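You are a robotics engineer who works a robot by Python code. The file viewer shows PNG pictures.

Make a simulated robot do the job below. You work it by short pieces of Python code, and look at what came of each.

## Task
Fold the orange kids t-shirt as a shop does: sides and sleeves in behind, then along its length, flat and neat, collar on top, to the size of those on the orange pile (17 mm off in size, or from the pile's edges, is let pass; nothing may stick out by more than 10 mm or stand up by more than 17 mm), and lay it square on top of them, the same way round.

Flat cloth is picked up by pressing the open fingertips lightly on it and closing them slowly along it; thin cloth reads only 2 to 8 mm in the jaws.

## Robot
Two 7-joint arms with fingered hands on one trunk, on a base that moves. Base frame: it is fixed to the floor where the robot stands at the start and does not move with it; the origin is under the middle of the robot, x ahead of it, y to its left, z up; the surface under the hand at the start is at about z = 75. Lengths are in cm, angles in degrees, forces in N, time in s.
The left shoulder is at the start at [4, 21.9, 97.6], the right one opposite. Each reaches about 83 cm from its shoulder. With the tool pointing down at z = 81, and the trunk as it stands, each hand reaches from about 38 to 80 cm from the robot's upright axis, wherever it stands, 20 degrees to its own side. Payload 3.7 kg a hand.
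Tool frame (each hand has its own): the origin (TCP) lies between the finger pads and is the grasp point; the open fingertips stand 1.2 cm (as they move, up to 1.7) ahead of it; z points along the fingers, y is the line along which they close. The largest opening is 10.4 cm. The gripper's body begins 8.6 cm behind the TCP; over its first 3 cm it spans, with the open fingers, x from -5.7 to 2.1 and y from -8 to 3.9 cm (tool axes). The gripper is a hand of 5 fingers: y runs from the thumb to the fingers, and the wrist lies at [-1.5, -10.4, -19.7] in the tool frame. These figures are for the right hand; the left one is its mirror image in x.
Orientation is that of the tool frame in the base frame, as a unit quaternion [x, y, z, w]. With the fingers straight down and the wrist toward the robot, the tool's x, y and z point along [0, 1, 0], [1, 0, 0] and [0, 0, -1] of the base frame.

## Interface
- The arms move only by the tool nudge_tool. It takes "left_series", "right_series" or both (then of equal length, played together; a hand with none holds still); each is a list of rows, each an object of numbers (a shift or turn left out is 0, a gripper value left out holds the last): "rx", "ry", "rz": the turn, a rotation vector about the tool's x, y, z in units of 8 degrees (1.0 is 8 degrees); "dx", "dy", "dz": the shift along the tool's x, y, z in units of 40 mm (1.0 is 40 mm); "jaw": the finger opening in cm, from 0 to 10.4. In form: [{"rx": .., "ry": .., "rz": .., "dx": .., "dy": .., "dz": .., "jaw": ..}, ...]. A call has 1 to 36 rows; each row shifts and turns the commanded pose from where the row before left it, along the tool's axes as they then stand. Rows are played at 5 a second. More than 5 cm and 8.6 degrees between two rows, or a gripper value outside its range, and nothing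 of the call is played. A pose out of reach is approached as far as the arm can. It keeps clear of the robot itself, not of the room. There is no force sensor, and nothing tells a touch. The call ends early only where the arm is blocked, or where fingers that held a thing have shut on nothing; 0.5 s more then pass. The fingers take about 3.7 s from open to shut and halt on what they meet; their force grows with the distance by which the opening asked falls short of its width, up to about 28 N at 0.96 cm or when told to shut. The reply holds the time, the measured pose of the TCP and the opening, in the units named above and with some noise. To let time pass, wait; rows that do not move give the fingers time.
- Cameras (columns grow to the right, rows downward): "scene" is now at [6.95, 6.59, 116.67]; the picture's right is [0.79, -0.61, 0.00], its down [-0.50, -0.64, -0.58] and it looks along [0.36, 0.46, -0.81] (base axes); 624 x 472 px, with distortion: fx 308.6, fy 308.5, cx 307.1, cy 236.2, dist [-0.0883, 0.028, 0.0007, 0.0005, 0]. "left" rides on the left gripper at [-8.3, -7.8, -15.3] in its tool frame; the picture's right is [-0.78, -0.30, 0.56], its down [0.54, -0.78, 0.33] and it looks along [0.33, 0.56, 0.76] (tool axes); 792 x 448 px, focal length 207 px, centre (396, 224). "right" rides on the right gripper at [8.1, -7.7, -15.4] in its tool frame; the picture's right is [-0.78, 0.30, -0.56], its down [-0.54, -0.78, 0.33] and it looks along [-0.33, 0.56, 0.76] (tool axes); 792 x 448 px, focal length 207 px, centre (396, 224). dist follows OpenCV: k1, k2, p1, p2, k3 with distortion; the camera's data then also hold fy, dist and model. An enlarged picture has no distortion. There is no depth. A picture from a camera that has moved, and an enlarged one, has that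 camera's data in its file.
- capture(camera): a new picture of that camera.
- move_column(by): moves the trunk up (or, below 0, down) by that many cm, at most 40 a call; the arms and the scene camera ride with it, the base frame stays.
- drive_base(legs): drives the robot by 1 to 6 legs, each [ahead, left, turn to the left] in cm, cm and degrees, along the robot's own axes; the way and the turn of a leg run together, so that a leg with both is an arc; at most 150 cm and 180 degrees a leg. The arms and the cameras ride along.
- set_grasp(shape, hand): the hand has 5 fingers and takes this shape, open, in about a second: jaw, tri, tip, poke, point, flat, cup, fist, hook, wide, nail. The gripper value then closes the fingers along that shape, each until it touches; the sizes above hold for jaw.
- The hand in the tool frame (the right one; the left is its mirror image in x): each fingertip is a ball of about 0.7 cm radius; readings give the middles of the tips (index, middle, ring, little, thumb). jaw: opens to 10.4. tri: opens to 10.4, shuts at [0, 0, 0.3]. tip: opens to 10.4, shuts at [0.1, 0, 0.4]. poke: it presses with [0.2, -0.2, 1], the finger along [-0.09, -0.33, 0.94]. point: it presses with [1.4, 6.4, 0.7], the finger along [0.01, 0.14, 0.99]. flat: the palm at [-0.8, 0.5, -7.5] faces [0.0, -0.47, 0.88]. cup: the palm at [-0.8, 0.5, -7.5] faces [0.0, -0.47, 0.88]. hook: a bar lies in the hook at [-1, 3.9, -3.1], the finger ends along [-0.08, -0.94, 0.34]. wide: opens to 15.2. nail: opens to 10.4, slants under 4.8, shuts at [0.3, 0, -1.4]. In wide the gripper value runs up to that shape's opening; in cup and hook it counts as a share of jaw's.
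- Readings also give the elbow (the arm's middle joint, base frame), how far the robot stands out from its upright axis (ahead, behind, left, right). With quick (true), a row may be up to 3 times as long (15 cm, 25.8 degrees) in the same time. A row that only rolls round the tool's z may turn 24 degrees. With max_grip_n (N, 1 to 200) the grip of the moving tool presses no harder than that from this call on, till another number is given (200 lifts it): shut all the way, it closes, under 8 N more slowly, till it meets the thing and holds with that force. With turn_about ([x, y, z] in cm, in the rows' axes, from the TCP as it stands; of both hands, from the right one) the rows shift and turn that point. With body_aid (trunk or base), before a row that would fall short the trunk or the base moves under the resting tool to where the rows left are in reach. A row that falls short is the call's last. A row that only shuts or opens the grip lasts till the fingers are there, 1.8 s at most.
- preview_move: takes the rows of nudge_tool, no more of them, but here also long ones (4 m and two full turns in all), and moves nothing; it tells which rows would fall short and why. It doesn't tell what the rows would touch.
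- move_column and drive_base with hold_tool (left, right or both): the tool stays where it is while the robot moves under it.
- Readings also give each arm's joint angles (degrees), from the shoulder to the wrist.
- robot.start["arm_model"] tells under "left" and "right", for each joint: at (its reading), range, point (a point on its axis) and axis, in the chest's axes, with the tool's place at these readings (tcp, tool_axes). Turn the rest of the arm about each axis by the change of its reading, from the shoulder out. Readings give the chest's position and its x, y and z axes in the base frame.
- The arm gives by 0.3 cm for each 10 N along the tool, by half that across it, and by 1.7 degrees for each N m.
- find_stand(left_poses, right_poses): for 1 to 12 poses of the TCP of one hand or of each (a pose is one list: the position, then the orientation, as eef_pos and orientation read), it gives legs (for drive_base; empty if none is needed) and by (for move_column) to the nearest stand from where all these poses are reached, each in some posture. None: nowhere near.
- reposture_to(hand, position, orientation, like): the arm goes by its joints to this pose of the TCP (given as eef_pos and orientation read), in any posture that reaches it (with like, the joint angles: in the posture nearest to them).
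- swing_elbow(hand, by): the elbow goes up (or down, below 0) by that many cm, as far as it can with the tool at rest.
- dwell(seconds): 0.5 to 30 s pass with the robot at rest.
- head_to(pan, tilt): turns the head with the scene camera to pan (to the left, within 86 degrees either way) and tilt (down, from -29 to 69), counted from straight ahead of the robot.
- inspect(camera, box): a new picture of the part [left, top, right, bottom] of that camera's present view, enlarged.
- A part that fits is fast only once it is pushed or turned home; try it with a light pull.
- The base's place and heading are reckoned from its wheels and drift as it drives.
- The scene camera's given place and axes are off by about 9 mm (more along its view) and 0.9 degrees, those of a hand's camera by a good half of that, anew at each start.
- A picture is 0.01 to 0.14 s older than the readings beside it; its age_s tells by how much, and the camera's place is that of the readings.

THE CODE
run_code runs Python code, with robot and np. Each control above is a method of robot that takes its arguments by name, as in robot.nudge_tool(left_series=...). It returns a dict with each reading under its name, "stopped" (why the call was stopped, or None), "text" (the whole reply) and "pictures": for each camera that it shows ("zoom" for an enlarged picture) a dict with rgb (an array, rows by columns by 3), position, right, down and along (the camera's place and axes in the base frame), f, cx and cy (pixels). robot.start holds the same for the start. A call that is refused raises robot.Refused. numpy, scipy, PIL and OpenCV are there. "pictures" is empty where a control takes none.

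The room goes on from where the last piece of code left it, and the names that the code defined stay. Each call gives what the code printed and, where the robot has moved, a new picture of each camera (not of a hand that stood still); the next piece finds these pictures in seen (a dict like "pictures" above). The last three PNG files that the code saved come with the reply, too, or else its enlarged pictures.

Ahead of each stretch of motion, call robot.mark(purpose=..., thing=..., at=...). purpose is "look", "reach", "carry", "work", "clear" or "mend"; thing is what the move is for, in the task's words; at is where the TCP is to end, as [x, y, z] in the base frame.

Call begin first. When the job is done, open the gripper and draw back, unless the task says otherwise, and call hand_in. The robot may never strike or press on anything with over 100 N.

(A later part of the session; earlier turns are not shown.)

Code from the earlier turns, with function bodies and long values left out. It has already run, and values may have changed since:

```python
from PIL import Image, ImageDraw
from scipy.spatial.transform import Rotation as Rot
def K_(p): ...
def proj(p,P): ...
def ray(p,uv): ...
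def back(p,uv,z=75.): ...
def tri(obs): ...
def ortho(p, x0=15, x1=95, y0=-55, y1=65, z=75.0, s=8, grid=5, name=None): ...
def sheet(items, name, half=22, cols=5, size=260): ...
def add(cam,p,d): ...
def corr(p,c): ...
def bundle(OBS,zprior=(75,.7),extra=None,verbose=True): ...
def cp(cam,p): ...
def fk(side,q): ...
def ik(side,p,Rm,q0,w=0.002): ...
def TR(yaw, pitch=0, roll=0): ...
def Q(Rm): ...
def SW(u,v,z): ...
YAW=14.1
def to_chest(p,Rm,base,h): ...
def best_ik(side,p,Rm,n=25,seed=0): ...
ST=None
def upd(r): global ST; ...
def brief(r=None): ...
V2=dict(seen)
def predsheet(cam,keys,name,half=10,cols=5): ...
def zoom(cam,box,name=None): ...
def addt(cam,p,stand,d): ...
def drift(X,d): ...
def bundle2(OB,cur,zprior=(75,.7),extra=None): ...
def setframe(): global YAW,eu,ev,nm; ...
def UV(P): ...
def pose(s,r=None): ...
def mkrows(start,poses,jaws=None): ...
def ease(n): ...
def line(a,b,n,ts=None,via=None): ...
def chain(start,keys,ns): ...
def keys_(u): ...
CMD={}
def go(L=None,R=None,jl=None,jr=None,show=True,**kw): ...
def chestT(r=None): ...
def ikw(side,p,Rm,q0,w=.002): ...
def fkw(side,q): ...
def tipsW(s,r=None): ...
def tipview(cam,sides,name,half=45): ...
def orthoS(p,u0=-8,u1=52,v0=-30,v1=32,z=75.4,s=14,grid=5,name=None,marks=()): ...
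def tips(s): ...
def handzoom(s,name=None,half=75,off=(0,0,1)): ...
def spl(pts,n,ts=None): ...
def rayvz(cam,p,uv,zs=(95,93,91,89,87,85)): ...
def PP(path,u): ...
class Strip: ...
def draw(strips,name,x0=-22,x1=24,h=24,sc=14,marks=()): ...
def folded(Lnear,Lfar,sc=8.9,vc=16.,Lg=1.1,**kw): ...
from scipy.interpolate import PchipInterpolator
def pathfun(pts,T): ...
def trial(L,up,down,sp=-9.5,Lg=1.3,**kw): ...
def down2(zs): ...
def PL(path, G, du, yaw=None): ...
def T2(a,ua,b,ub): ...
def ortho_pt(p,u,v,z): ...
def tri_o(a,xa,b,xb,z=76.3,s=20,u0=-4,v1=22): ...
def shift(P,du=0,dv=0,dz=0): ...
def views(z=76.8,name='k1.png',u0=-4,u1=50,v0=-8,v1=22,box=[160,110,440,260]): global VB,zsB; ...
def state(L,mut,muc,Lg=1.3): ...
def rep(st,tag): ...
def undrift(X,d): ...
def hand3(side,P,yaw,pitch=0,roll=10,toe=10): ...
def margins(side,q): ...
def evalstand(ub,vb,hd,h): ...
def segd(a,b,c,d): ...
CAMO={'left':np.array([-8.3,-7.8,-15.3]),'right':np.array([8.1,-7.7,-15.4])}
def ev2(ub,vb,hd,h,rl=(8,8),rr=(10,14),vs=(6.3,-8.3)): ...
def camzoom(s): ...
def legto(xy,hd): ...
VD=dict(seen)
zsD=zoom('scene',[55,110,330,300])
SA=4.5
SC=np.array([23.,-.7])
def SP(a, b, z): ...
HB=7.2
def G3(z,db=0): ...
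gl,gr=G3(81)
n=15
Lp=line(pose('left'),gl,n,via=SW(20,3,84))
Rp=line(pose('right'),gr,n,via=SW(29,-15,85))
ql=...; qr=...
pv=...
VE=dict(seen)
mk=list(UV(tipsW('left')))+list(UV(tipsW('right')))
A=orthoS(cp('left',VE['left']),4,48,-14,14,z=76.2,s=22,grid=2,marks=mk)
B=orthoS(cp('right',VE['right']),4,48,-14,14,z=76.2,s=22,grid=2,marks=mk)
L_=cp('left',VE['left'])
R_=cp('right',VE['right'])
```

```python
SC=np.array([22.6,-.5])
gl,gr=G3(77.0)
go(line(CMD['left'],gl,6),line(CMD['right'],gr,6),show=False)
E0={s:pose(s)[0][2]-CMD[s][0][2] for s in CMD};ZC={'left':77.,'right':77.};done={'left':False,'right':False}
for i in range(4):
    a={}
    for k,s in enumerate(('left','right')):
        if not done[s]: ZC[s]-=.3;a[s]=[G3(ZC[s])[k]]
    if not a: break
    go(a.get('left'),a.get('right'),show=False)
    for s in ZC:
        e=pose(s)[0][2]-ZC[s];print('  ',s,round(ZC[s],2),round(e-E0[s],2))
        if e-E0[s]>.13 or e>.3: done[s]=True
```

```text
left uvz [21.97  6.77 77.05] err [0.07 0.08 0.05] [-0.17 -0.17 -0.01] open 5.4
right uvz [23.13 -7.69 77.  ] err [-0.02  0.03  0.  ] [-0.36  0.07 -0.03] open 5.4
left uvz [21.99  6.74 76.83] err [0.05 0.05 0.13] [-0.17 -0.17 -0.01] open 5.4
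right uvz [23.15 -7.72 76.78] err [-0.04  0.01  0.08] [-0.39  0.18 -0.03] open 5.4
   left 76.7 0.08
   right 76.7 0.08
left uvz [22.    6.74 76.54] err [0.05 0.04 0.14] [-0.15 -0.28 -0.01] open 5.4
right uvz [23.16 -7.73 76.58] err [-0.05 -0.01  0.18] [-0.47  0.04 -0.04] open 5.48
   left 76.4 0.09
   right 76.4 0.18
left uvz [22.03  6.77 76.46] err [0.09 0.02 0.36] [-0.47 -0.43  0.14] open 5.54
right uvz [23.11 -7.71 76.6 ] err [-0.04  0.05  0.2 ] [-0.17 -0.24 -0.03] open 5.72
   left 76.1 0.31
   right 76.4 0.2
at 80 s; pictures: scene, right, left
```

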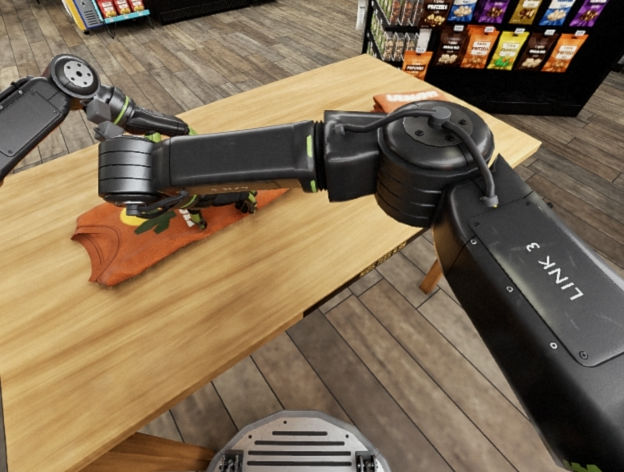

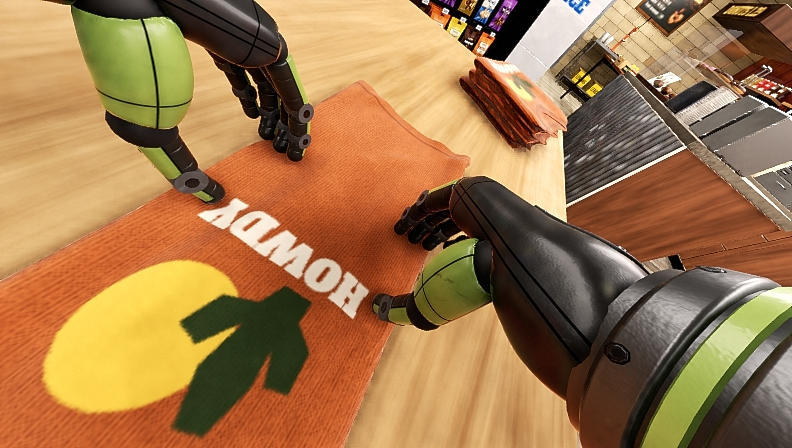

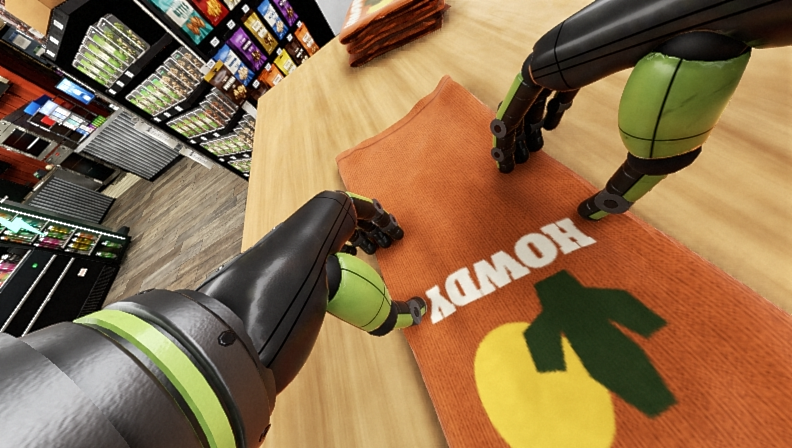

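```python
j=[5.1,4.7,4.3,3.9,3.5,3.1,2.7,2.35,2.0,1.65,1.3,0,0,0]
go([G3(76.2)[0]]*len(j),[G3(76.35)[1]]*len(j),j,j)
zoom('left',[500,110,680,250],'k1.png');zoom('right',[170,90,350,230],'k2.png');
```

```text
t 84.4 stopped None base [-9.89, 36.77, -22.1] chest [-9.43, 36.82, 97.57]
left [54.61, 35.45, 76.44] y [ 0.22 -0.98  0.01] z [-0.18 -0.05 -0.98] open 0.84 q [79.1, 39.3, -70.8, 56.9, 107.8, -72.9, -39.5] elbow [32.91, 63.1, 93.4]
   tips [[-0.52, 1.33, 0.38], [1.15, 1.12, 0.31], [2.76, 0.83, 0.0], [4.29, 1.03, -1.22], [-0.26, -0.18, -0.1]]
right [40.78, 31.12, 76.55] y [ 0.45 -0.9   0.  ] z [ 0.17  0.08 -0.98] open 0.65 q [93.0, -14.1, -97.0, 74.4, -120.2, 99.8, -48.0] elbow [17.4, 12.42, 98.9]
   tips [[0.56, 1.22, 0.36], [-1.1, 1.03, 0.25], [-2.84, 0.73, -0.03], [-4.32, 0.82, -1.23], [0.24, -0.29, -0.05]]
left uvz [22.03  6.75 76.44] err [0.07 0.02 0.24] [-0.27 -0.3   0.  ] open 0.84
right uvz [23.14 -7.69 76.55] err [-0.02  0.02  0.2 ] [-0.09 -0.1  -0.01] open 0.65
at 85 s; pictures: scene, right, left, k1.png, k2.png
```

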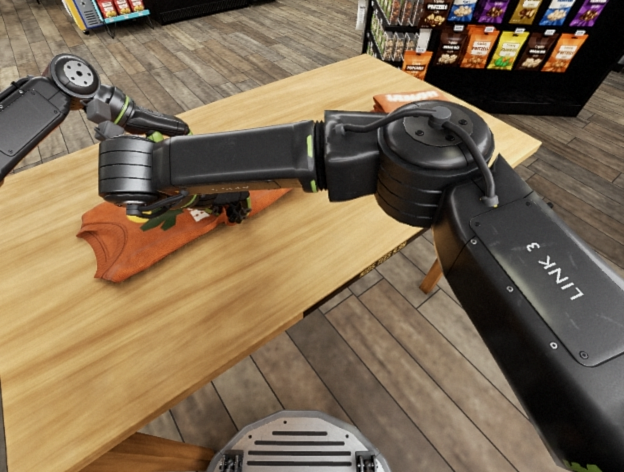

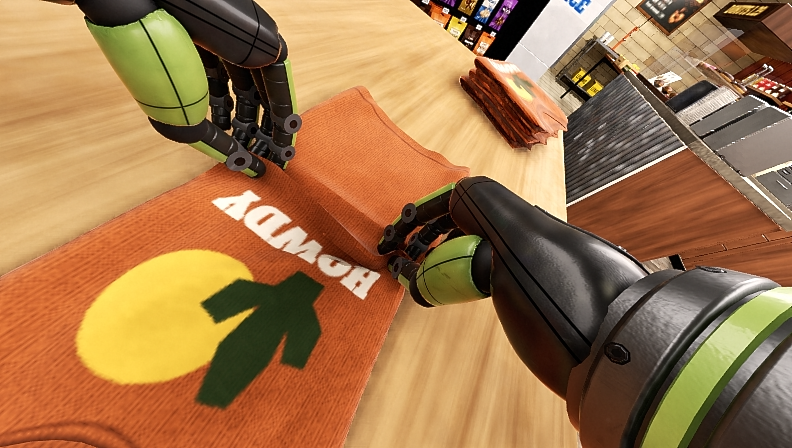

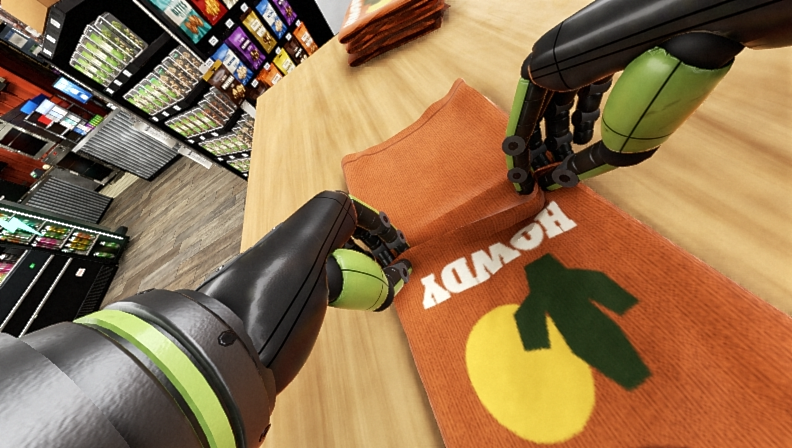

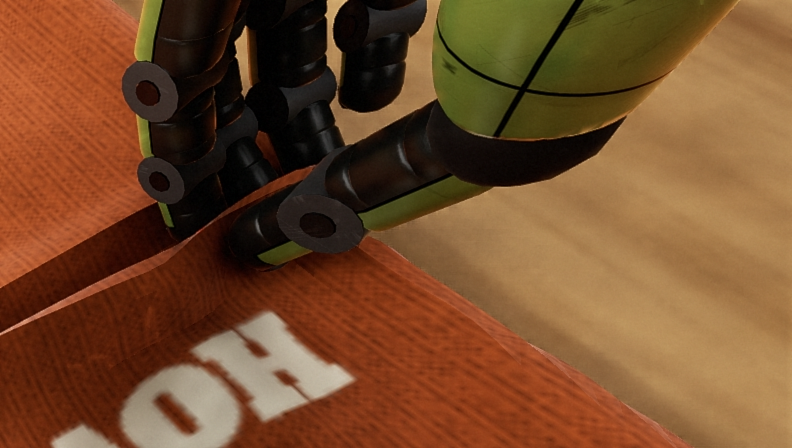

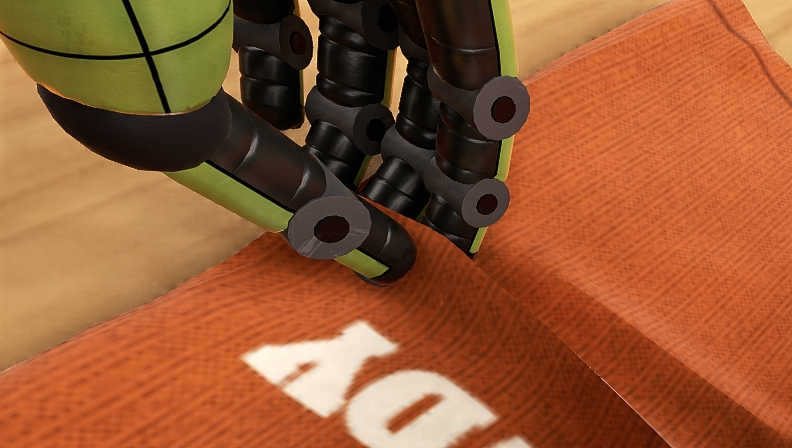

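```python
VF_=dict(seen);mk=list(UV(tipsW('left')))+list(UV(tipsW('right')))
A=orthoS(cp('left',VF_['left']),4,48,-14,14,z=76.2,s=22,grid=2,marks=mk);B=orthoS(cp('right',VF_['right']),4,48,-14,14,z=76.2,s=22,grid=2,marks=mk)
Image.fromarray(np.vstack([A,B])).save('k1.png')
zoom('scene',[60,170,300,300],'k2.png');
```

```text
at 86 s; pictures: k1.png, k2.png
```

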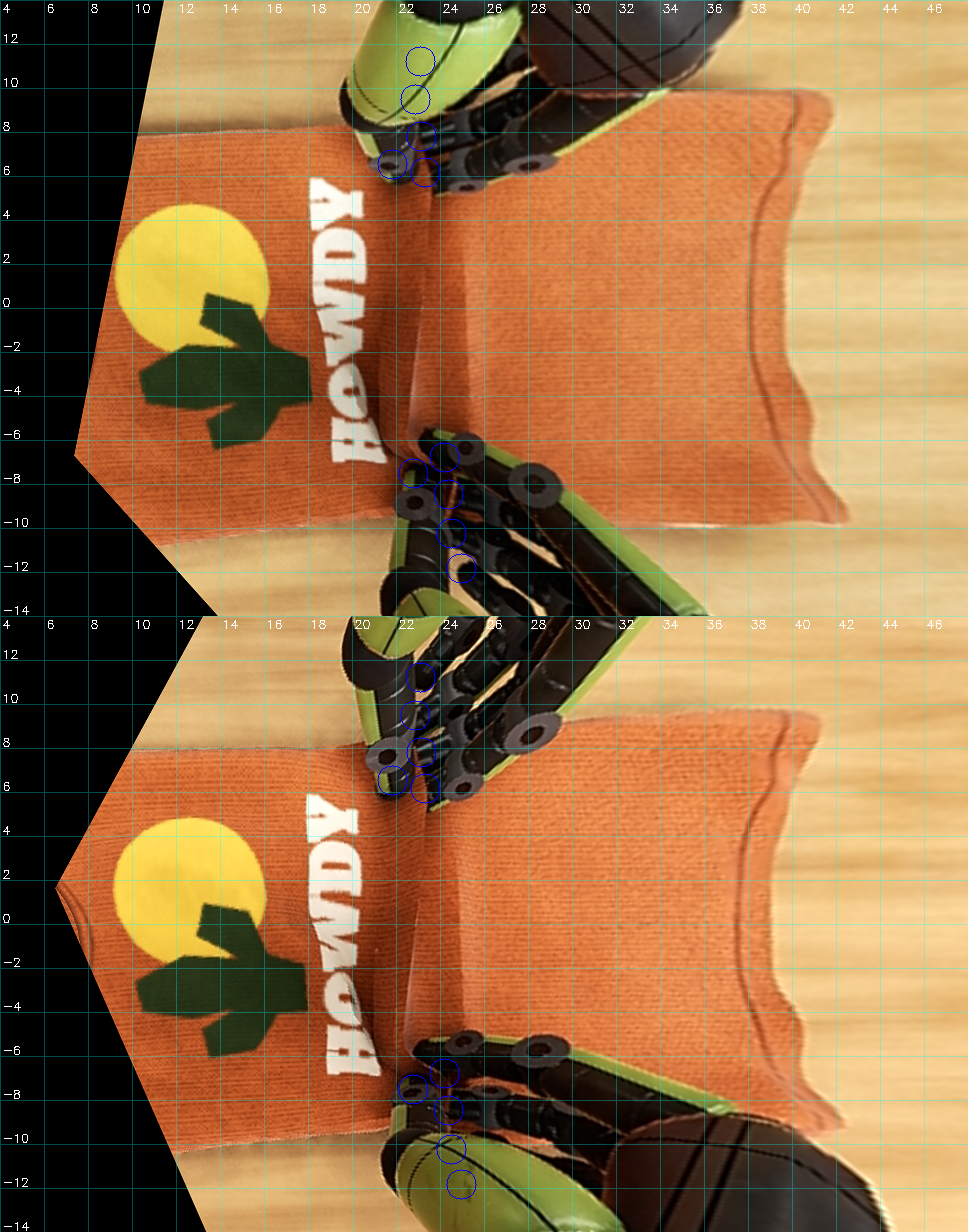

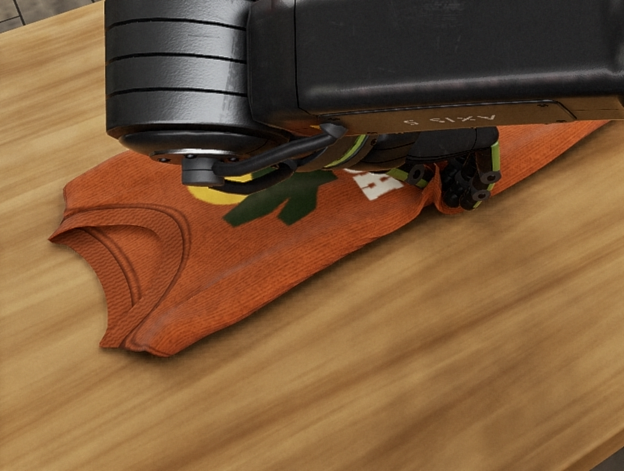

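```python
robot.mark(purpose='work',thing='orange t-shirt, fold along its length by lifting the middle',at=list(SP(0,-HB,106)))
zs=[76.6,77.1,77.9,79,80.3,81.6,82.8,83.5]
go([G3(z,min(.1,(z-76.5)*.04))[0] for z in zs],[G3(z,min(.1,(z-76.5)*.04))[1] for z in zs])
zoom('scene',[70,150,310,290],'k2.png');
```

```text
t 88.4 stopped None base [-9.89, 36.77, -22.1] chest [-9.36, 36.79, 97.56]
left [54.65, 35.47, 83.6] y [ 0.22 -0.98  0.  ] z [-0.18 -0.04 -0.98] open 0.41 q [87.1, 38.9, -71.4, 56.0, 109.2, -79.1, -35.7] elbow [33.29, 62.69, 96.88]
   tips [[-0.08, 1.32, 0.41], [1.01, 0.88, 0.36], [2.82, 0.45, 0.0], [4.27, 0.54, -1.25], [-0.09, -0.08, -0.03]]
right [40.76, 31.07, 83.54] y [ 0.45 -0.9   0.  ] z [ 0.17  0.09 -0.98] open 0.11 q [99.4, -13.5, -90.5, 74.1, -116.4, 104.7, -52.2] elbow [17.1, 12.2, 102.5]
   tips [[0.7, 0.82, 0.41], [-1.22, 1.25, 0.46], [-2.77, 0.21, 0.13], [-4.33, 0.39, -1.18], [-0.33, 0.23, -0.1]]
left uvz [22.02  6.8  83.6 ] err [0.02 0.01 0.1 ] [-0.05 -0.16 -0.02] open 0.41
right uvz [23.18 -7.73 83.54] err [0.05 0.   0.04] [ 0.02 -0.08 -0.  ] open 0.11
at 88 s; pictures: scene, right, left, k2.png
```

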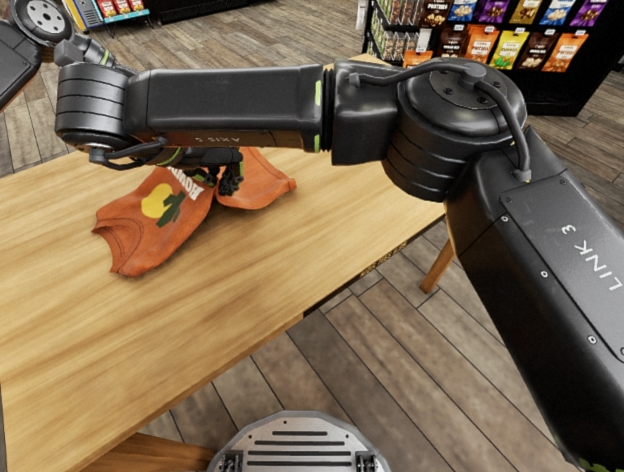

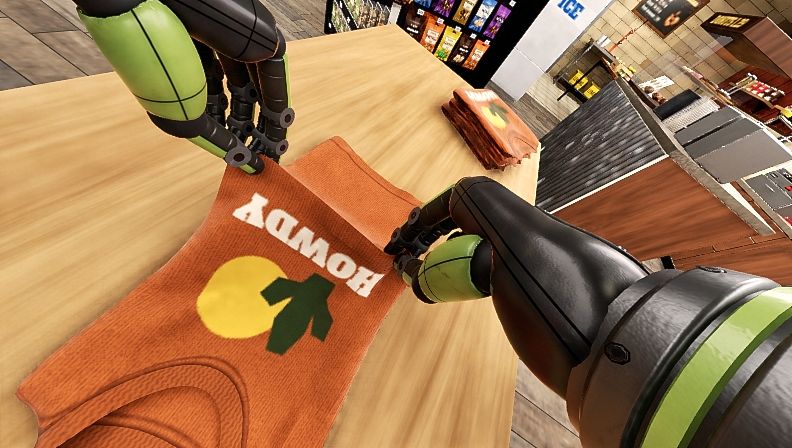

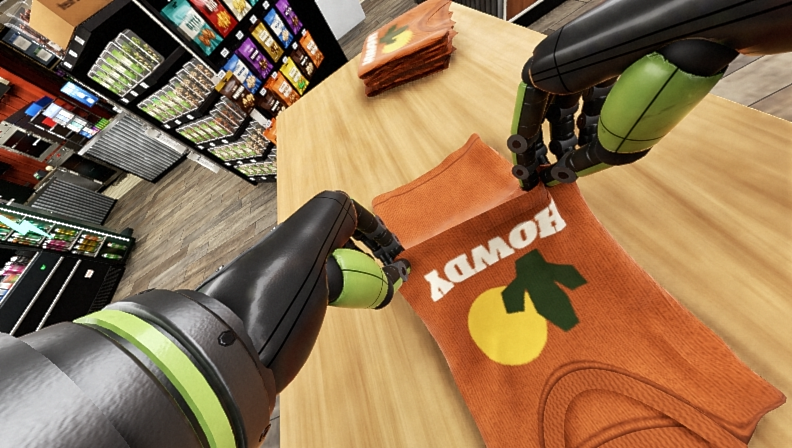

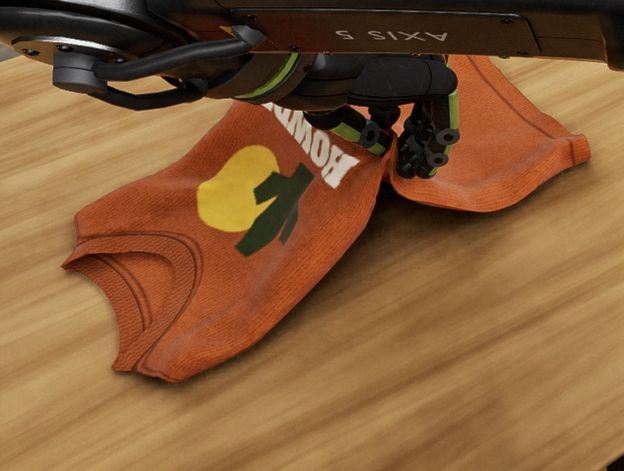

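```python
upd(robot.move_column(by=17));CMD.clear();brief();print(UV(pose('left')[0]),UV(pose('right')[0]))
zoom('scene',[90,150,330,330],'k2.png');
```

```text
t 92.2 stopped None base [-9.88, 36.77, -22.1] chest [-9.22, 36.81, 114.32]
left [54.7, 35.55, 100.51] y [ 0.22 -0.98  0.  ] z [-0.18 -0.04 -0.98] open 0.41 q [87.8, 39.2, -72.5, 56.4, 110.0, -78.7, -35.6] elbow [33.28, 62.88, 113.99]
   tips [[-0.08, 1.32, 0.41], [1.01, 0.88, 0.36], [2.82, 0.45, 0.0], [4.27, 0.54, -1.25], [-0.09, -0.08, -0.03]]
right [40.8, 31.09, 100.46] y [ 0.45 -0.9   0.  ] z [ 0.17  0.08 -0.98] open 0.11 q [99.5, -13.5, -90.4, 74.3, -116.3, 104.9, -52.1] elbow [17.0, 12.2, 119.38]
   tips [[0.52, 0.82, 0.48], [-1.39, 1.2, 0.61], [-2.77, 0.21, 0.13], [-4.33, 0.39, -1.18], [-0.46, 0.17, -0.17]]
[ 21.95   6.86 100.51] [ 23.17  -7.68 100.46]
at 92 s; pictures: scene, right, left, k2.png
```

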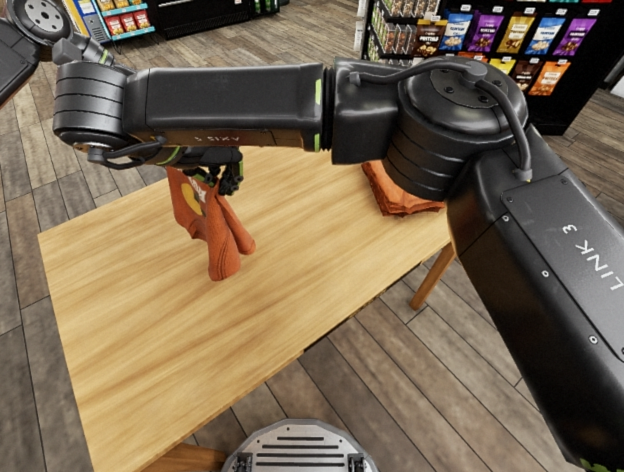

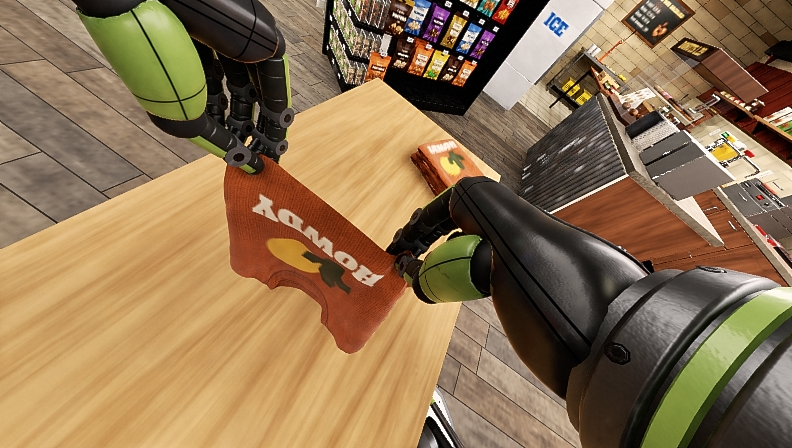

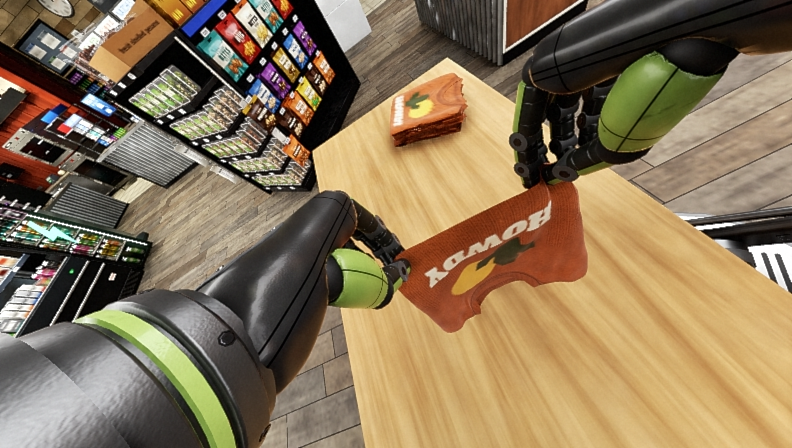

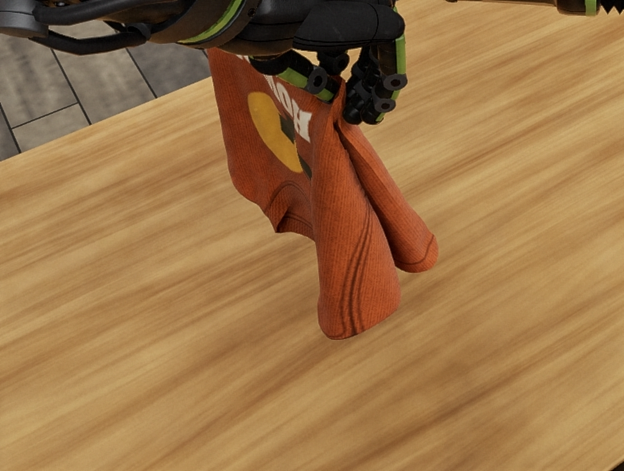

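```python
VG=dict(seen)
zsG=zoom('scene',[150,160,280,295],'k1.png');zlG=zoom('left',[390,170,610,345],'k2.png');zrG=zoom('right',[200,150,430,365],'k3.png')
L_=cp('left',VG['left']);R_=cp('right',VG['right']);S_=cp('scene',VG['scene']);print(UV(S_['position']),UV(L_['position']),UV(R_['position']))
```

```text
[ 14.58 -45.68 133.14] [ 14.85   1.6  117.88] [ 14.46  -4.49 116.15]
at 93 s; pictures: k1.png, k2.png, k3.png
```

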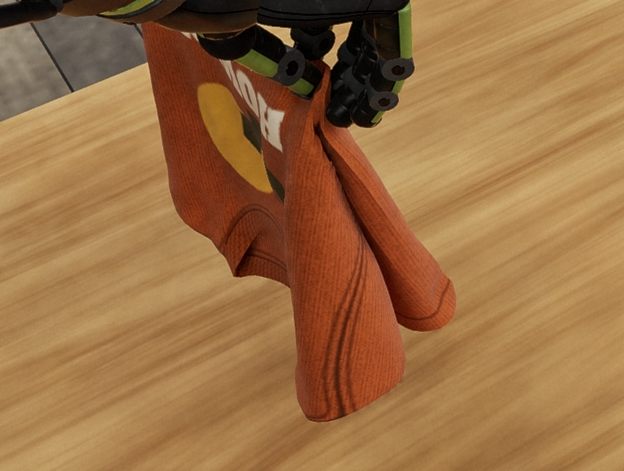

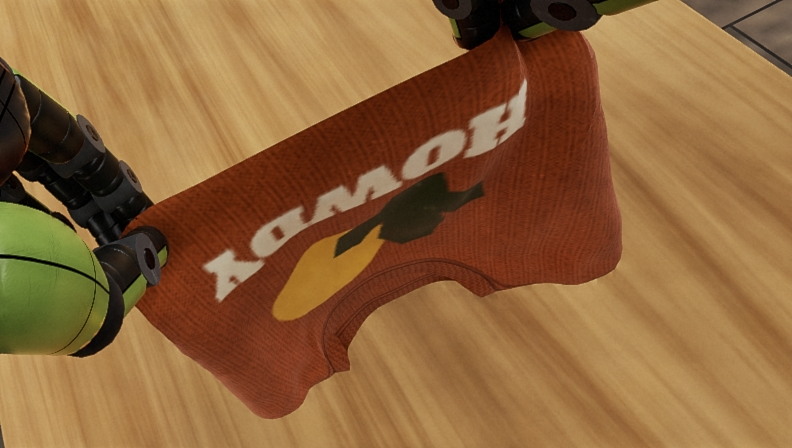

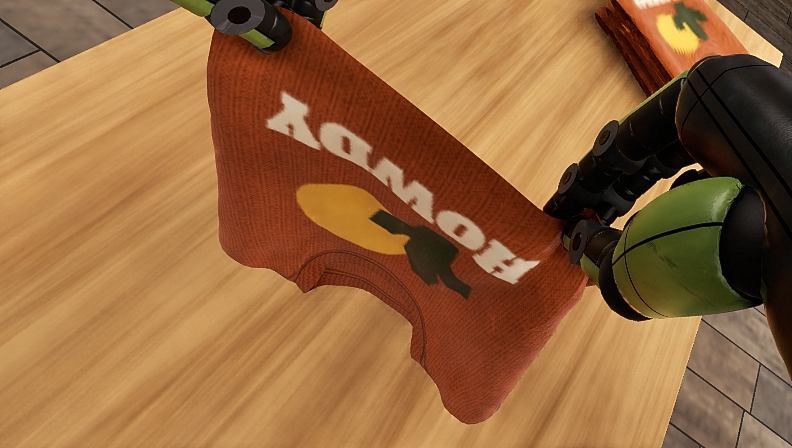

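```python
a=cp('scene',zsG);l=cp('left',zlG);r_=cp('right',zrG)
def T3(*obs):
    X,e=tri([(p,np.array(u,float)) for p,u in obs]);return toS(X),np.round(np.abs(e).max(),1)
def toS(X):
    q=UV(X);c,s=np.cos(np.radians(SA)),np.sin(np.radians(SA));d=q[:2]-SC;return np.array([d[0]*c+d[1]*s,-d[0]*s+d[1]*c,q[2]])
print('far neck',T3((a,(235,276)),(l,(349,371)),(r_,(303,292))))
print('near neck',T3((l,(480,296)),(r_,(414,358))))
print('near shoulder',T3((a,(305,415)),(l,(617,268)),(r_,(470,423))))
print('far shoulder',T3((a,(182,222)),(l,(272,418)),(r_,(224,253))))
print('H bottom',T3((a,(281,150)),(r_,(516,284))),'Y top',T3((l,(220,301)),(r_,(267,124))))
for n,uv in (('cone back',(404,372)),('armhole end',(335,418)),('hem cone',(455,300)),('hem cone low',(425,330))):
    print(n,[toS(back(a,[uv],z)[0]) for z in (79,81,83)])
```

```text
far neck (array([-4.69,  3.6 , 78.76]), np.float64(1.8))
near neck (array([-4.27, -6.14, 75.68]), np.float64(1.4))
near shoulder (array([ -6.52, -11.02,  82.63]), np.float64(2.7))
far shoulder (array([-5.25,  9.28, 79.56]), np.float64(2.2))
H bottom (array([-1.78, -6.79, 96.82]), np.float64(1.7)) Y top (array([-1.84,  6.12, 96.6 ]), np.float64(0.9))
cone back [array([-0.08, -9.75, 79.  ]), array([ -0.5 , -11.03,  81.  ]), array([ -0.92, -12.31,  83.  ])]
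armhole end [array([-4.9 , -9.89, 79.  ]), array([ -5.14, -11.17,  81.  ]), array([ -5.39, -12.44,  83.  ])]
hem cone [array([ 5.32, -7.2 , 79.  ]), array([ 4.7 , -8.58, 81.  ]), array([ 4.08, -9.95, 83.  ])]
hem cone low [array([ 2.58, -7.95, 79.  ]), array([ 2.06, -9.3 , 81.  ]), array([  1.54, -10.64,  83.  ])]
at 93 s; pictures: none, as the robot has not moved
```

```python
def grip(c,yaw,pitch=0,hb=7.3):
    # both hands as one rigid hold about the crest's middle c
    Rg=Rot.from_euler('z',yaw,degrees=True).as_matrix()@Rot.from_euler('y',-pitch,degrees=True).as_matrix()
    return (c+Rg@[0,hb,0],Rg@TR(-5,0,-11)),(c+Rg@[0,-hb,0],Rg@TR(9,0,11))
def gpath(keys,n,ts=None):
    keys=np.array(keys,float);d=np.r_[0,np.cumsum(np.linalg.norm(np.diff(keys*[1,1,1,.25,.25],axis=0),axis=1))];d/=d[-1]
    K=PchipInterpolator(d,keys)(ease(n) if ts is None else ts);G=[grip(k[:3],k[3],k[4]) for k in K];return [g[0] for g in G],[g[1] for g in G]
def RB(f,l,z):
    x,y,h=ST['robot x, y, heading'];h=np.radians(h);return np.array([x+f*np.cos(h)-l*np.sin(h),y+f*np.sin(h)+l*np.cos(h),z])
c0=(pose('left')[0]+pose('right')[0])/2;y0=YAW-90+SA
g=grip(c0,y0);print(g[0][0]-pose('left')[0],np.degrees(Rot.from_matrix(g[1][1]@pose('right')[1].T).as_rotvec()))
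hd=ST['robot x, y, heading'][2]
Lp,Rp=gpath([[*c0,y0,0],[*RB(46,8,101.5),hd-22,-4],[*RB(35,0,102),hd+6,-10]],20)
pv=robot.preview_move(left_series=mkrows(pose('left'),Lp),right_series=mkrows(pose('right'),Rp));print(pv['text'][:300])
ql=np.array(ST['left_joint angles']);qr=np.array(ST['right_joint angles'])
for l,r_ in list(zip(Lp,Rp))[3::4]:
    ql,el=ikw('left',*l,ql,.01);qr,er=ikw('right',*r_,qr,.01);print(ql.round(0),qr.round(0),round(el+er,2))
ims=[orthoS(cp(c,V[c]),-60,170,-170,0,z=0,s=2.6,grid=20) for c,V in(('left',VG),('scene',VG),('right',VG),('left',VE))]
Image.fromarray(np.vstack([np.hstack(ims[:2]),np.hstack(ims[2:])])).save('k1.png')
```

```text
[ 0.01 -0.04 -0.03] [0.09 0.1  0.01]
every row is in reach
left fingertips at the last pose, as now bent (base frame): [[25.6, 30.0, 101.5], [25.7, 31.2, 101.4], [25.9, 33.0, 101.4], [26.7, 34.4, 102.3], [24.4, 30.5, 102.1]]
right fingertips at the last pose, as now bent (base frame): [[21.2, 17.1, 101.7], [21.3, 15.4, 101.0], [20.2, 1
[ 87.  46. -74.  74. 106. -72. -17.] [ 100.   -3.  -89.   90. -116.  103.  -54.] 0.02
[ 89.  52. -76.  97.  93. -67.  15.] [  99.   13.  -87.  109. -115.   98.  -62.] 0.03
[ 91.  53. -77. 118.  81. -73.  51.] [  98.   28.  -83.  123. -112.   91.  -76.] 0.03
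[ 95.  48. -77. 132.  77. -84.  82.] [  97.   40.  -79.  130. -104.   84.  -92.] 0.02
[ 98.  42. -78. 138.  79. -91. 102.] [  96.   46.  -77.  133.  -99.   81. -102.] 0.02
at 93 s; pictures: scene, k1.png
```

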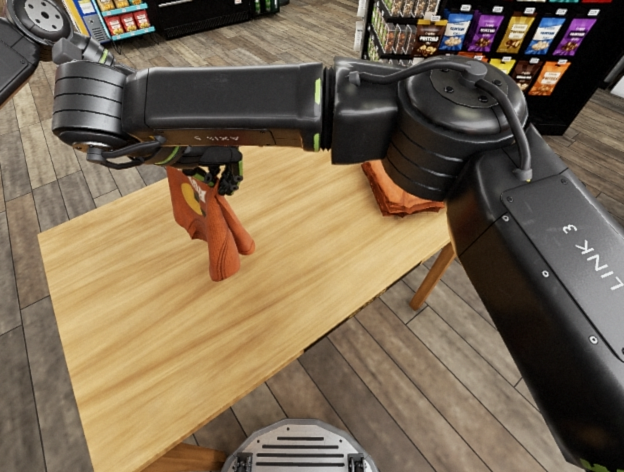

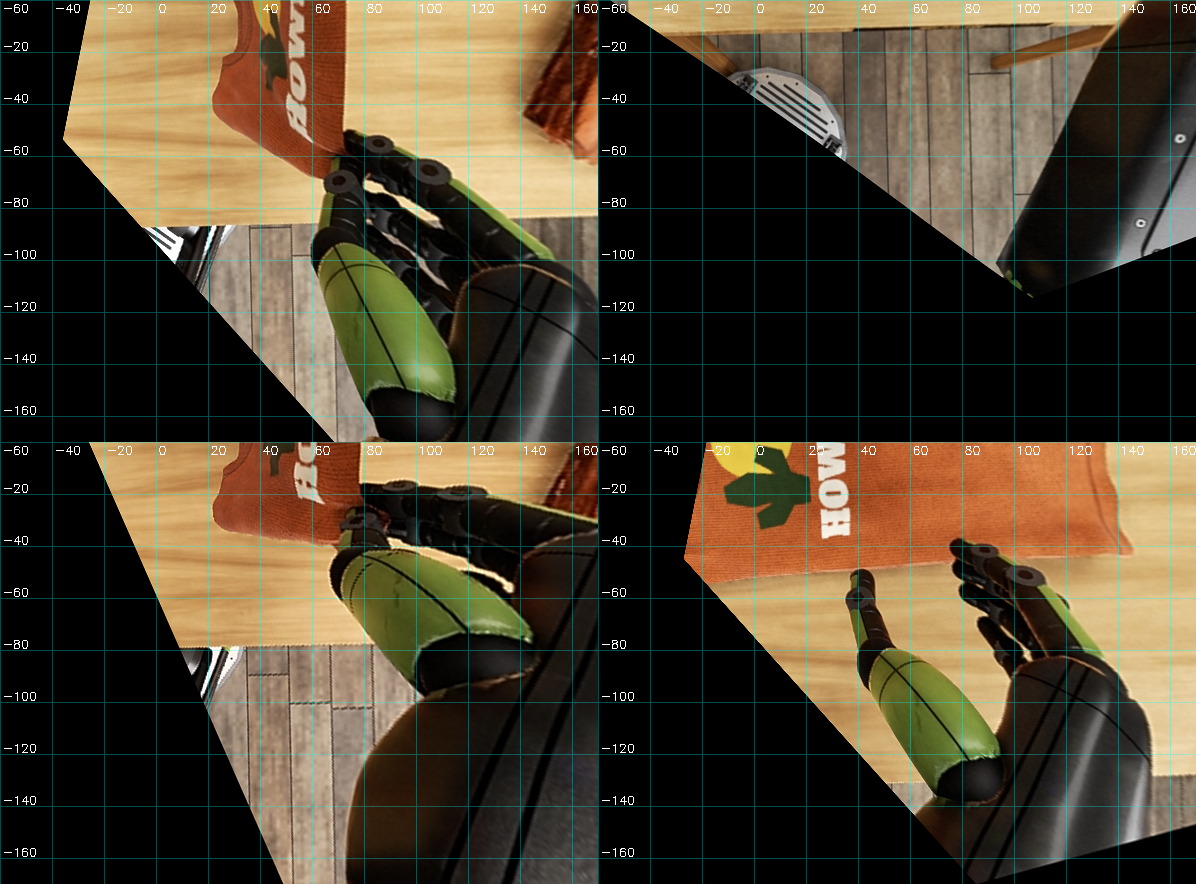

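```python
Lp,Rp=gpath([[*c0,y0,0],[*RB(46,8,102),hd-24,-4],[*RB(35.5,0,103),hd+3,-10]],20)
pv=robot.preview_move(left_series=mkrows(pose('left'),Lp),right_series=mkrows(pose('right'),Rp));print(pv['text'][:60])
if pv['text'].startswith('every'):
    robot.mark(purpose='carry',thing='folded orange t-shirt to the orange pile',at=list(SW(83,-5,83)))
    r=go(Lp,Rp)
    VH={c:robot.capture(camera=c)['pictures'][c] for c in('scene','left','right')}
    Image.fromarray(VH['scene']['rgb']).save('k1.png')
    if not r['stopped']:
        ax=np.array([np.sin(np.radians(21)),np.cos(np.radians(21))]);uvC=np.array([76.4,-1.6])-67*ax
        leg=legto(SW(*uvC,0),YAW-21);print(uvC,leg)
        upd(robot.drive_base(legs=[leg]));CMD.clear();brief();print(UV(pose('left')[0]),UV(pose('right')[0]))
```

```text
every row is in reach
left fingertips at the last pose, as n
t 97.8 stopped None base [-9.89, 36.77, -22.1] chest [-9.48, 36.59, 114.48]
left [25.37, 30.14, 103.15] y [ 0.9  -0.4  -0.17] z [-0.24 -0.11 -0.96] open 0.38 q [101.6, 42.7, -79.8, 135.0, 81.2, -87.4, 96.1] elbow [32.19, 65.0, 119.89]
   tips [[-0.08, 1.32, 0.41], [1.01, 0.88, 0.36], [2.82, 0.45, 0.0], [4.27, 0.54, -1.25], [-0.21, -0.01, 0.01]]
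right [20.52, 16.48, 103.08] y [ 0.97 -0.17 -0.17] z [-0.13  0.24 -0.96] open 0.11 q [98.8, 45.5, -78.3, 132.6, -97.6, 82.3, -98.1] elbow [-0.7, -13.6, 118.6]
   tips [[0.52, 0.82, 0.48], [-1.34, 1.29, 0.62], [-2.77, 0.21, 0.13], [-4.33, 0.39, -1.18], [-0.48, 0.28, -0.19]]
left uvz [ 20.63 -22.93 103.15] err [-0.03 -0.17  0.15] [ 0.24 -0.05 -0.02] open 0.38
right uvz [ 32.86 -30.73 103.08] err [-0.1  -0.04  0.08] [-0.12  0.03 -0.24] open 0.11
[ 52.39 -64.15] [14.355538834135729, -44.75848576035902, 14.081296632331036]
t 101.0 stopped None base [-7.49, -10.1, -9.1] chest [-7.52, -9.84, 114.49]
left [27.82, -8.29, 103.12] y [ 0.97 -0.19 -0.17] z [-0.21 -0.17 -0.96] open 0.38 q [101.4, 43.0, -79.8, 135.1, 81.2, -87.2, 96.0] elbow [26.7, 27.11, 119.81]
   tips [[-0.08, 1.32, 0.41], [1.01, 0.88, 0.36], [2.82, 0.45, 0.0], [4.27, 0.54, -1.25], [-0.21, -0.01, 0.01]]
right [26.2, -22.7, 103.16] y [ 0.98  0.06 -0.17] z [-0.18  0.21 -0.96] open 0.11 q [98.8, 45.5, -78.2, 132.5, -97.3, 82.2, -98.6] elbow [12.27, -56.99, 118.6]
   tips [[0.52, 0.82, 0.48], [-1.34, 1.29, 0.62], [-2.77, 0.21, 0.13], [-4.33, 0.39, -1.18], [-0.48, 0.28, -0.19]]
[ 58.63 -29.18 103.12] [ 72.31 -33.99 103.16]
at 101 s; pictures: scene, right, left, k1.png
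```

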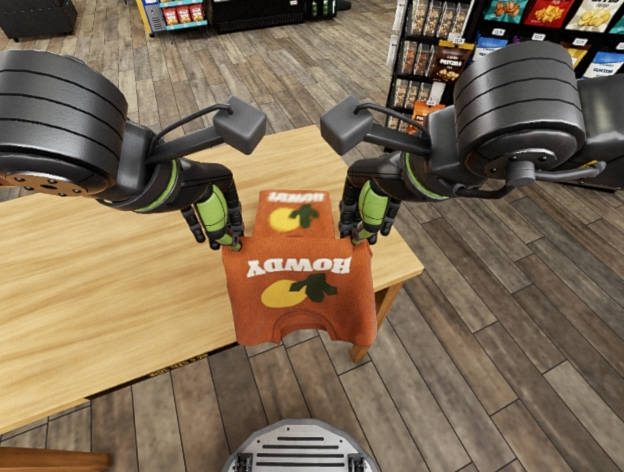

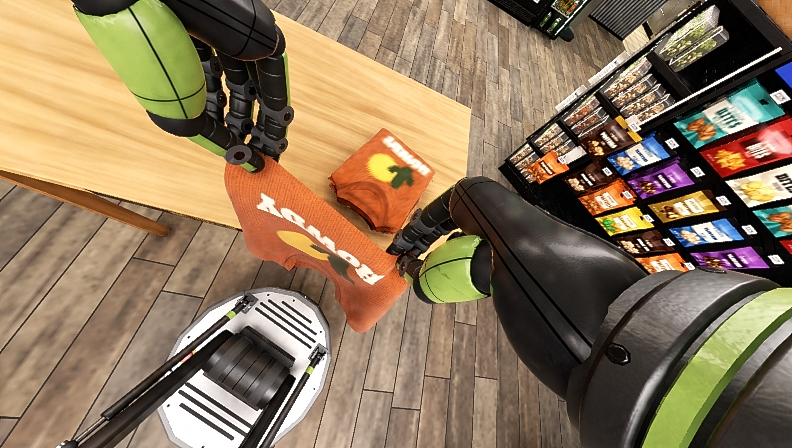

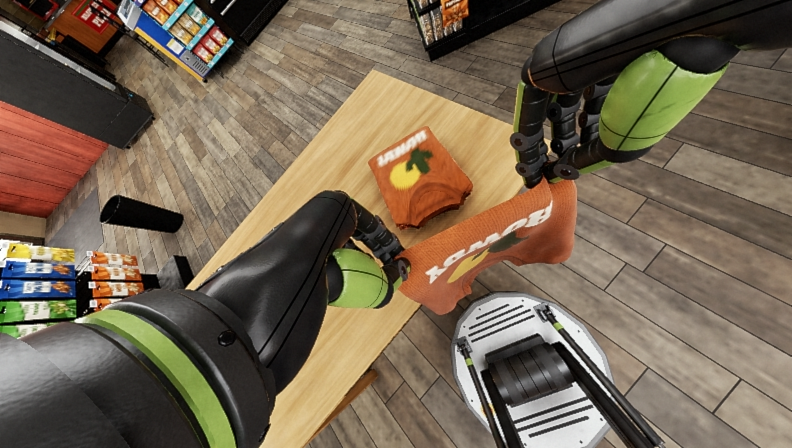

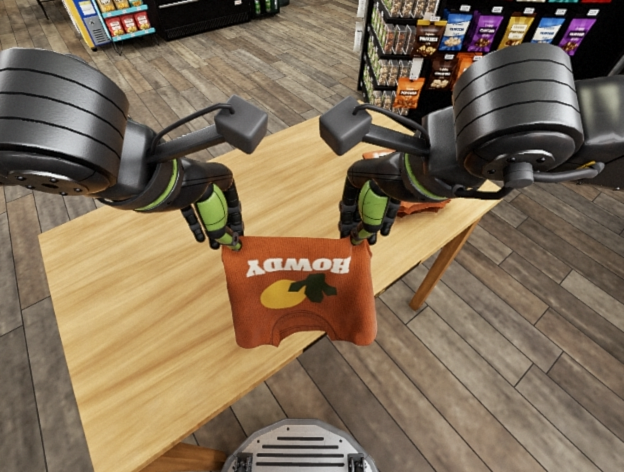

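```python
VI=dict(seen)
zlI=zoom('left',[350,110,490,245]);zrI=zoom('right',[310,112,450,247]);zsI=zoom('scene',[205,175,395,360],'k2.png')
l=cp('left',zlI);r_=cp('right',zrI);a=cp('scene',zsI)
Image.fromarray(np.hstack([ortho(p,32,66,-32,-2,z=80.8,s=15,grid=2) for p in(l,r_,a)])).save('k1.png')
Image.fromarray(np.vstack([zlI['rgb'],zrI['rgb']])).save('k3.png')
S_=cp('scene',VI['scene']);print('table edge',back(S_,[(423,268),(100,394),(317,124)],75.1));print(l['position'],r_['position'],a['position'])
```

```text
table edge [[ 36.41 -45.17  75.1 ]
 [ 20.09  21.03  75.1 ]
 [ 96.77 -31.97  75.1 ]]
[ 23.05 -12.55 121.52] [ 21.31 -18.41 119.98] [  4.59 -13.35 133.31]
at 102 s; pictures: k2.png, k1.png, k3.png
```

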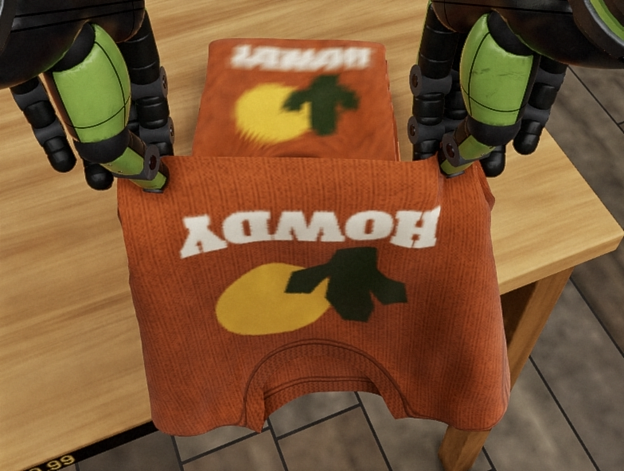

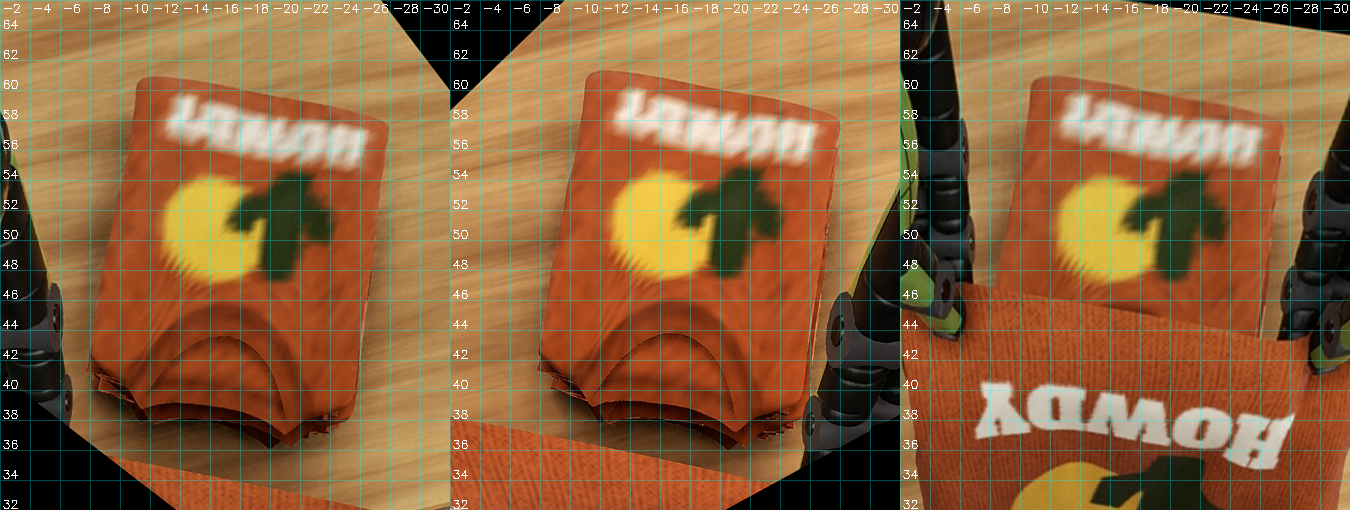

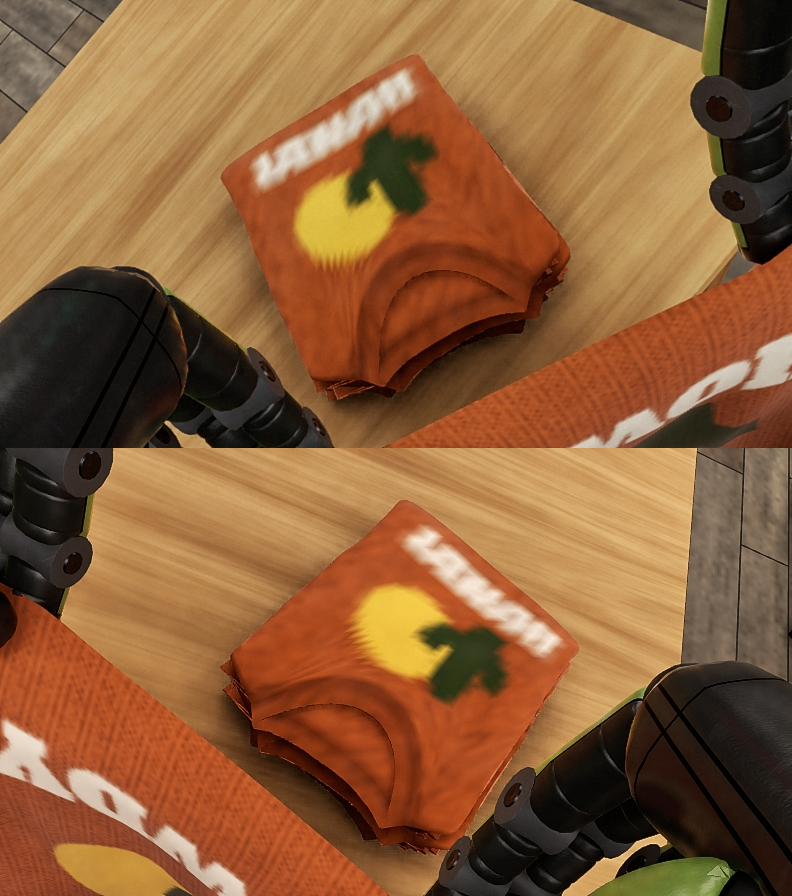

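```python
PO=np.array([38.0,-16.3]);PA=-9.
def PW(p,q,z):
    c,s=np.cos(np.radians(PA)),np.sin(np.radians(PA));return np.array([PO[0]+p*c-q*s,PO[1]+p*s+q*c,z])
def toP(X):
    X=np.asarray(X,float);c,s=np.cos(np.radians(PA)),np.sin(np.radians(PA));d=X[...,:2]-PO;return np.stack([d[...,0]*c+d[...,1]*s,-d[...,0]*s+d[...,1]*c,X[...,2]],-1)
print('hands',toP(pose('left')[0]),toP(pose('right')[0]),'robot',toP(np.r_[ST['robot x, y, heading'][:2],0]))
print('table edge',toP(back(S_,[(423,268),(100,394)],75.1)))
print('hang corners',toP(back(a,[(152,420),(508,400)],83.5)),'necks',toP(back(a,[(255,430),(397,419)],80.5)),'top',toP(back(a,[(118,200),(494,200)],100.5)))
c1=(pose('left')[0]+pose('right')[0])/2;y1=PA+2.9
g=grip(c1,y1,-10);print(g[0][0]-pose('left')[0],np.degrees(Rot.from_matrix(g[1][1]@pose('right')[1].T).as_rotvec()))
def K(p,q,z,dy,pi): return [*PW(p,q,z),PA+dy,pi]
keys=[[*c1,y1,-10],K(-15.5,-1,100,8,-20),K(-16,-1,84,10,-20),K(-15,-1,79.5,10,-20),K(-9,-.3,79.3,10,-20),K(-5,0,83,6,-20),K(0,0,83.8,2,-20),K(10,0,83.8,0,-20),K(20.5,0,83.5,0,-20)]
Lp,Rp=gpath(keys,36,ts=np.arange(1,37)/36)
pv=robot.preview_move(left_series=mkrows(pose('left'),Lp),right_series=mkrows(pose('right'),Rp));print(pv['text'].split('left fingertips')[0][:700])
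ql=np.array(ST['left_joint angles']);qr=np.array(ST['right_joint angles'])
for l_,r2 in list(zip(Lp,Rp))[2::3]:
    ql,el=ikw('left',*l_,ql,.01);qr,er=ikw('right',*r2,qr,.01);print(toP(l_[0]),ql.round(0),qr.round(0),round(el+er,2))
```

```text
hands [-11.31   6.32 103.12] [-10.65  -8.17 103.16] robot [-45.9   -0.99   0.  ]
table edge [[  2.94 -28.77  75.1 ]
 [-23.53  34.07  75.1 ]]
hang corners [[-16.29   8.81  83.5 ]
 [-15.02 -14.4   83.5 ]] necks [[-15.95   2.4   80.5 ]
 [-15.22  -7.3   80.5 ]] top [[-10.8    8.33 100.5 ]
 [-10.8  -11.09 100.5 ]]
[-0.03  0.05  0.02] [ 0.15  0.02 -0.19]
right hand would fall short: row 36 (row 36: joint 7 at its end (1 is at the shoulder); short by 0.5 cm and 0.0 degrees; the last pose is in reach with the trunk moved by -5.0 cm; with body_aid the robot looks for a place from which the rows are in reach)

[-16.3    6.24 100.52] [ 99.  43. -81. 140.  87. -88. 107.] [  95.   45.  -79.  133.  -91.   81. -102.] 0.01
[-16.89   6.21  96.32] [ 94.  43. -86. 143.  78. -86. 111.] [  90.   46.  -83.  134.  -98.   78. -102.] 0.01
[-17.16   6.2   90.66] [ 86.  43. -93. 144.  64. -84. 113.] [  83.   46.  -89.  135. -109.   74. -103.] 0.01
[-17.27   6.19  84.84] [  78.   42. -100.  141.   50.  -81.  114.] [  76.   46.  -94.  132. -120.   69. -103.] 0.01
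[-16.3    6.19  79.51] [  72.   42. -105.  135.   41.  -75.  112.] [  70.   45.  -98.  126. -127.   64. -105.] 0.01
[-11.04   6.81  79.3 ] [  74.   42. -103.  125.   47.  -69.  104.] [  72.   41.  -96.  115. -120.   61. -113.] 0.02
[-6.66  7.2  82.5 ] [  80.   42. -100.  119.   58.  -67.   92.] [  76.   39.  -93.  110. -114.   63. -114.] 0.01
[-1.14  7.3  83.77] [ 82.  39. -97. 107.  67. -64.  76.] [  77.   36.  -91.  102. -111.   64. -116.] 0.02
[ 4.38  7.3  83.8 ] [ 82.  34. -96.  93.  73. -62.  64.] [  78.   32.  -90.   90. -107.   63. -123.] 0.02
[ 9.83  7.3  83.8 ] [ 81.  28. -94.  77.  79. -61.  52.] [  78.   25.  -88.   74. -102.   63. -133.] 0.03
[15.16  7.3  83.71] [ 80.  20. -91.  57.  84. -61.  39.] [  78.   16.  -86.   53.  -98.   63. -146.] 0.04
[20.5  7.3 83.5] [ 80.   3. -86.  21.  90. -63.  17.] [  80.   -3.  -80.   12.  -92.   63. -171.] 0.51
at 102 s; pictures: scene
```

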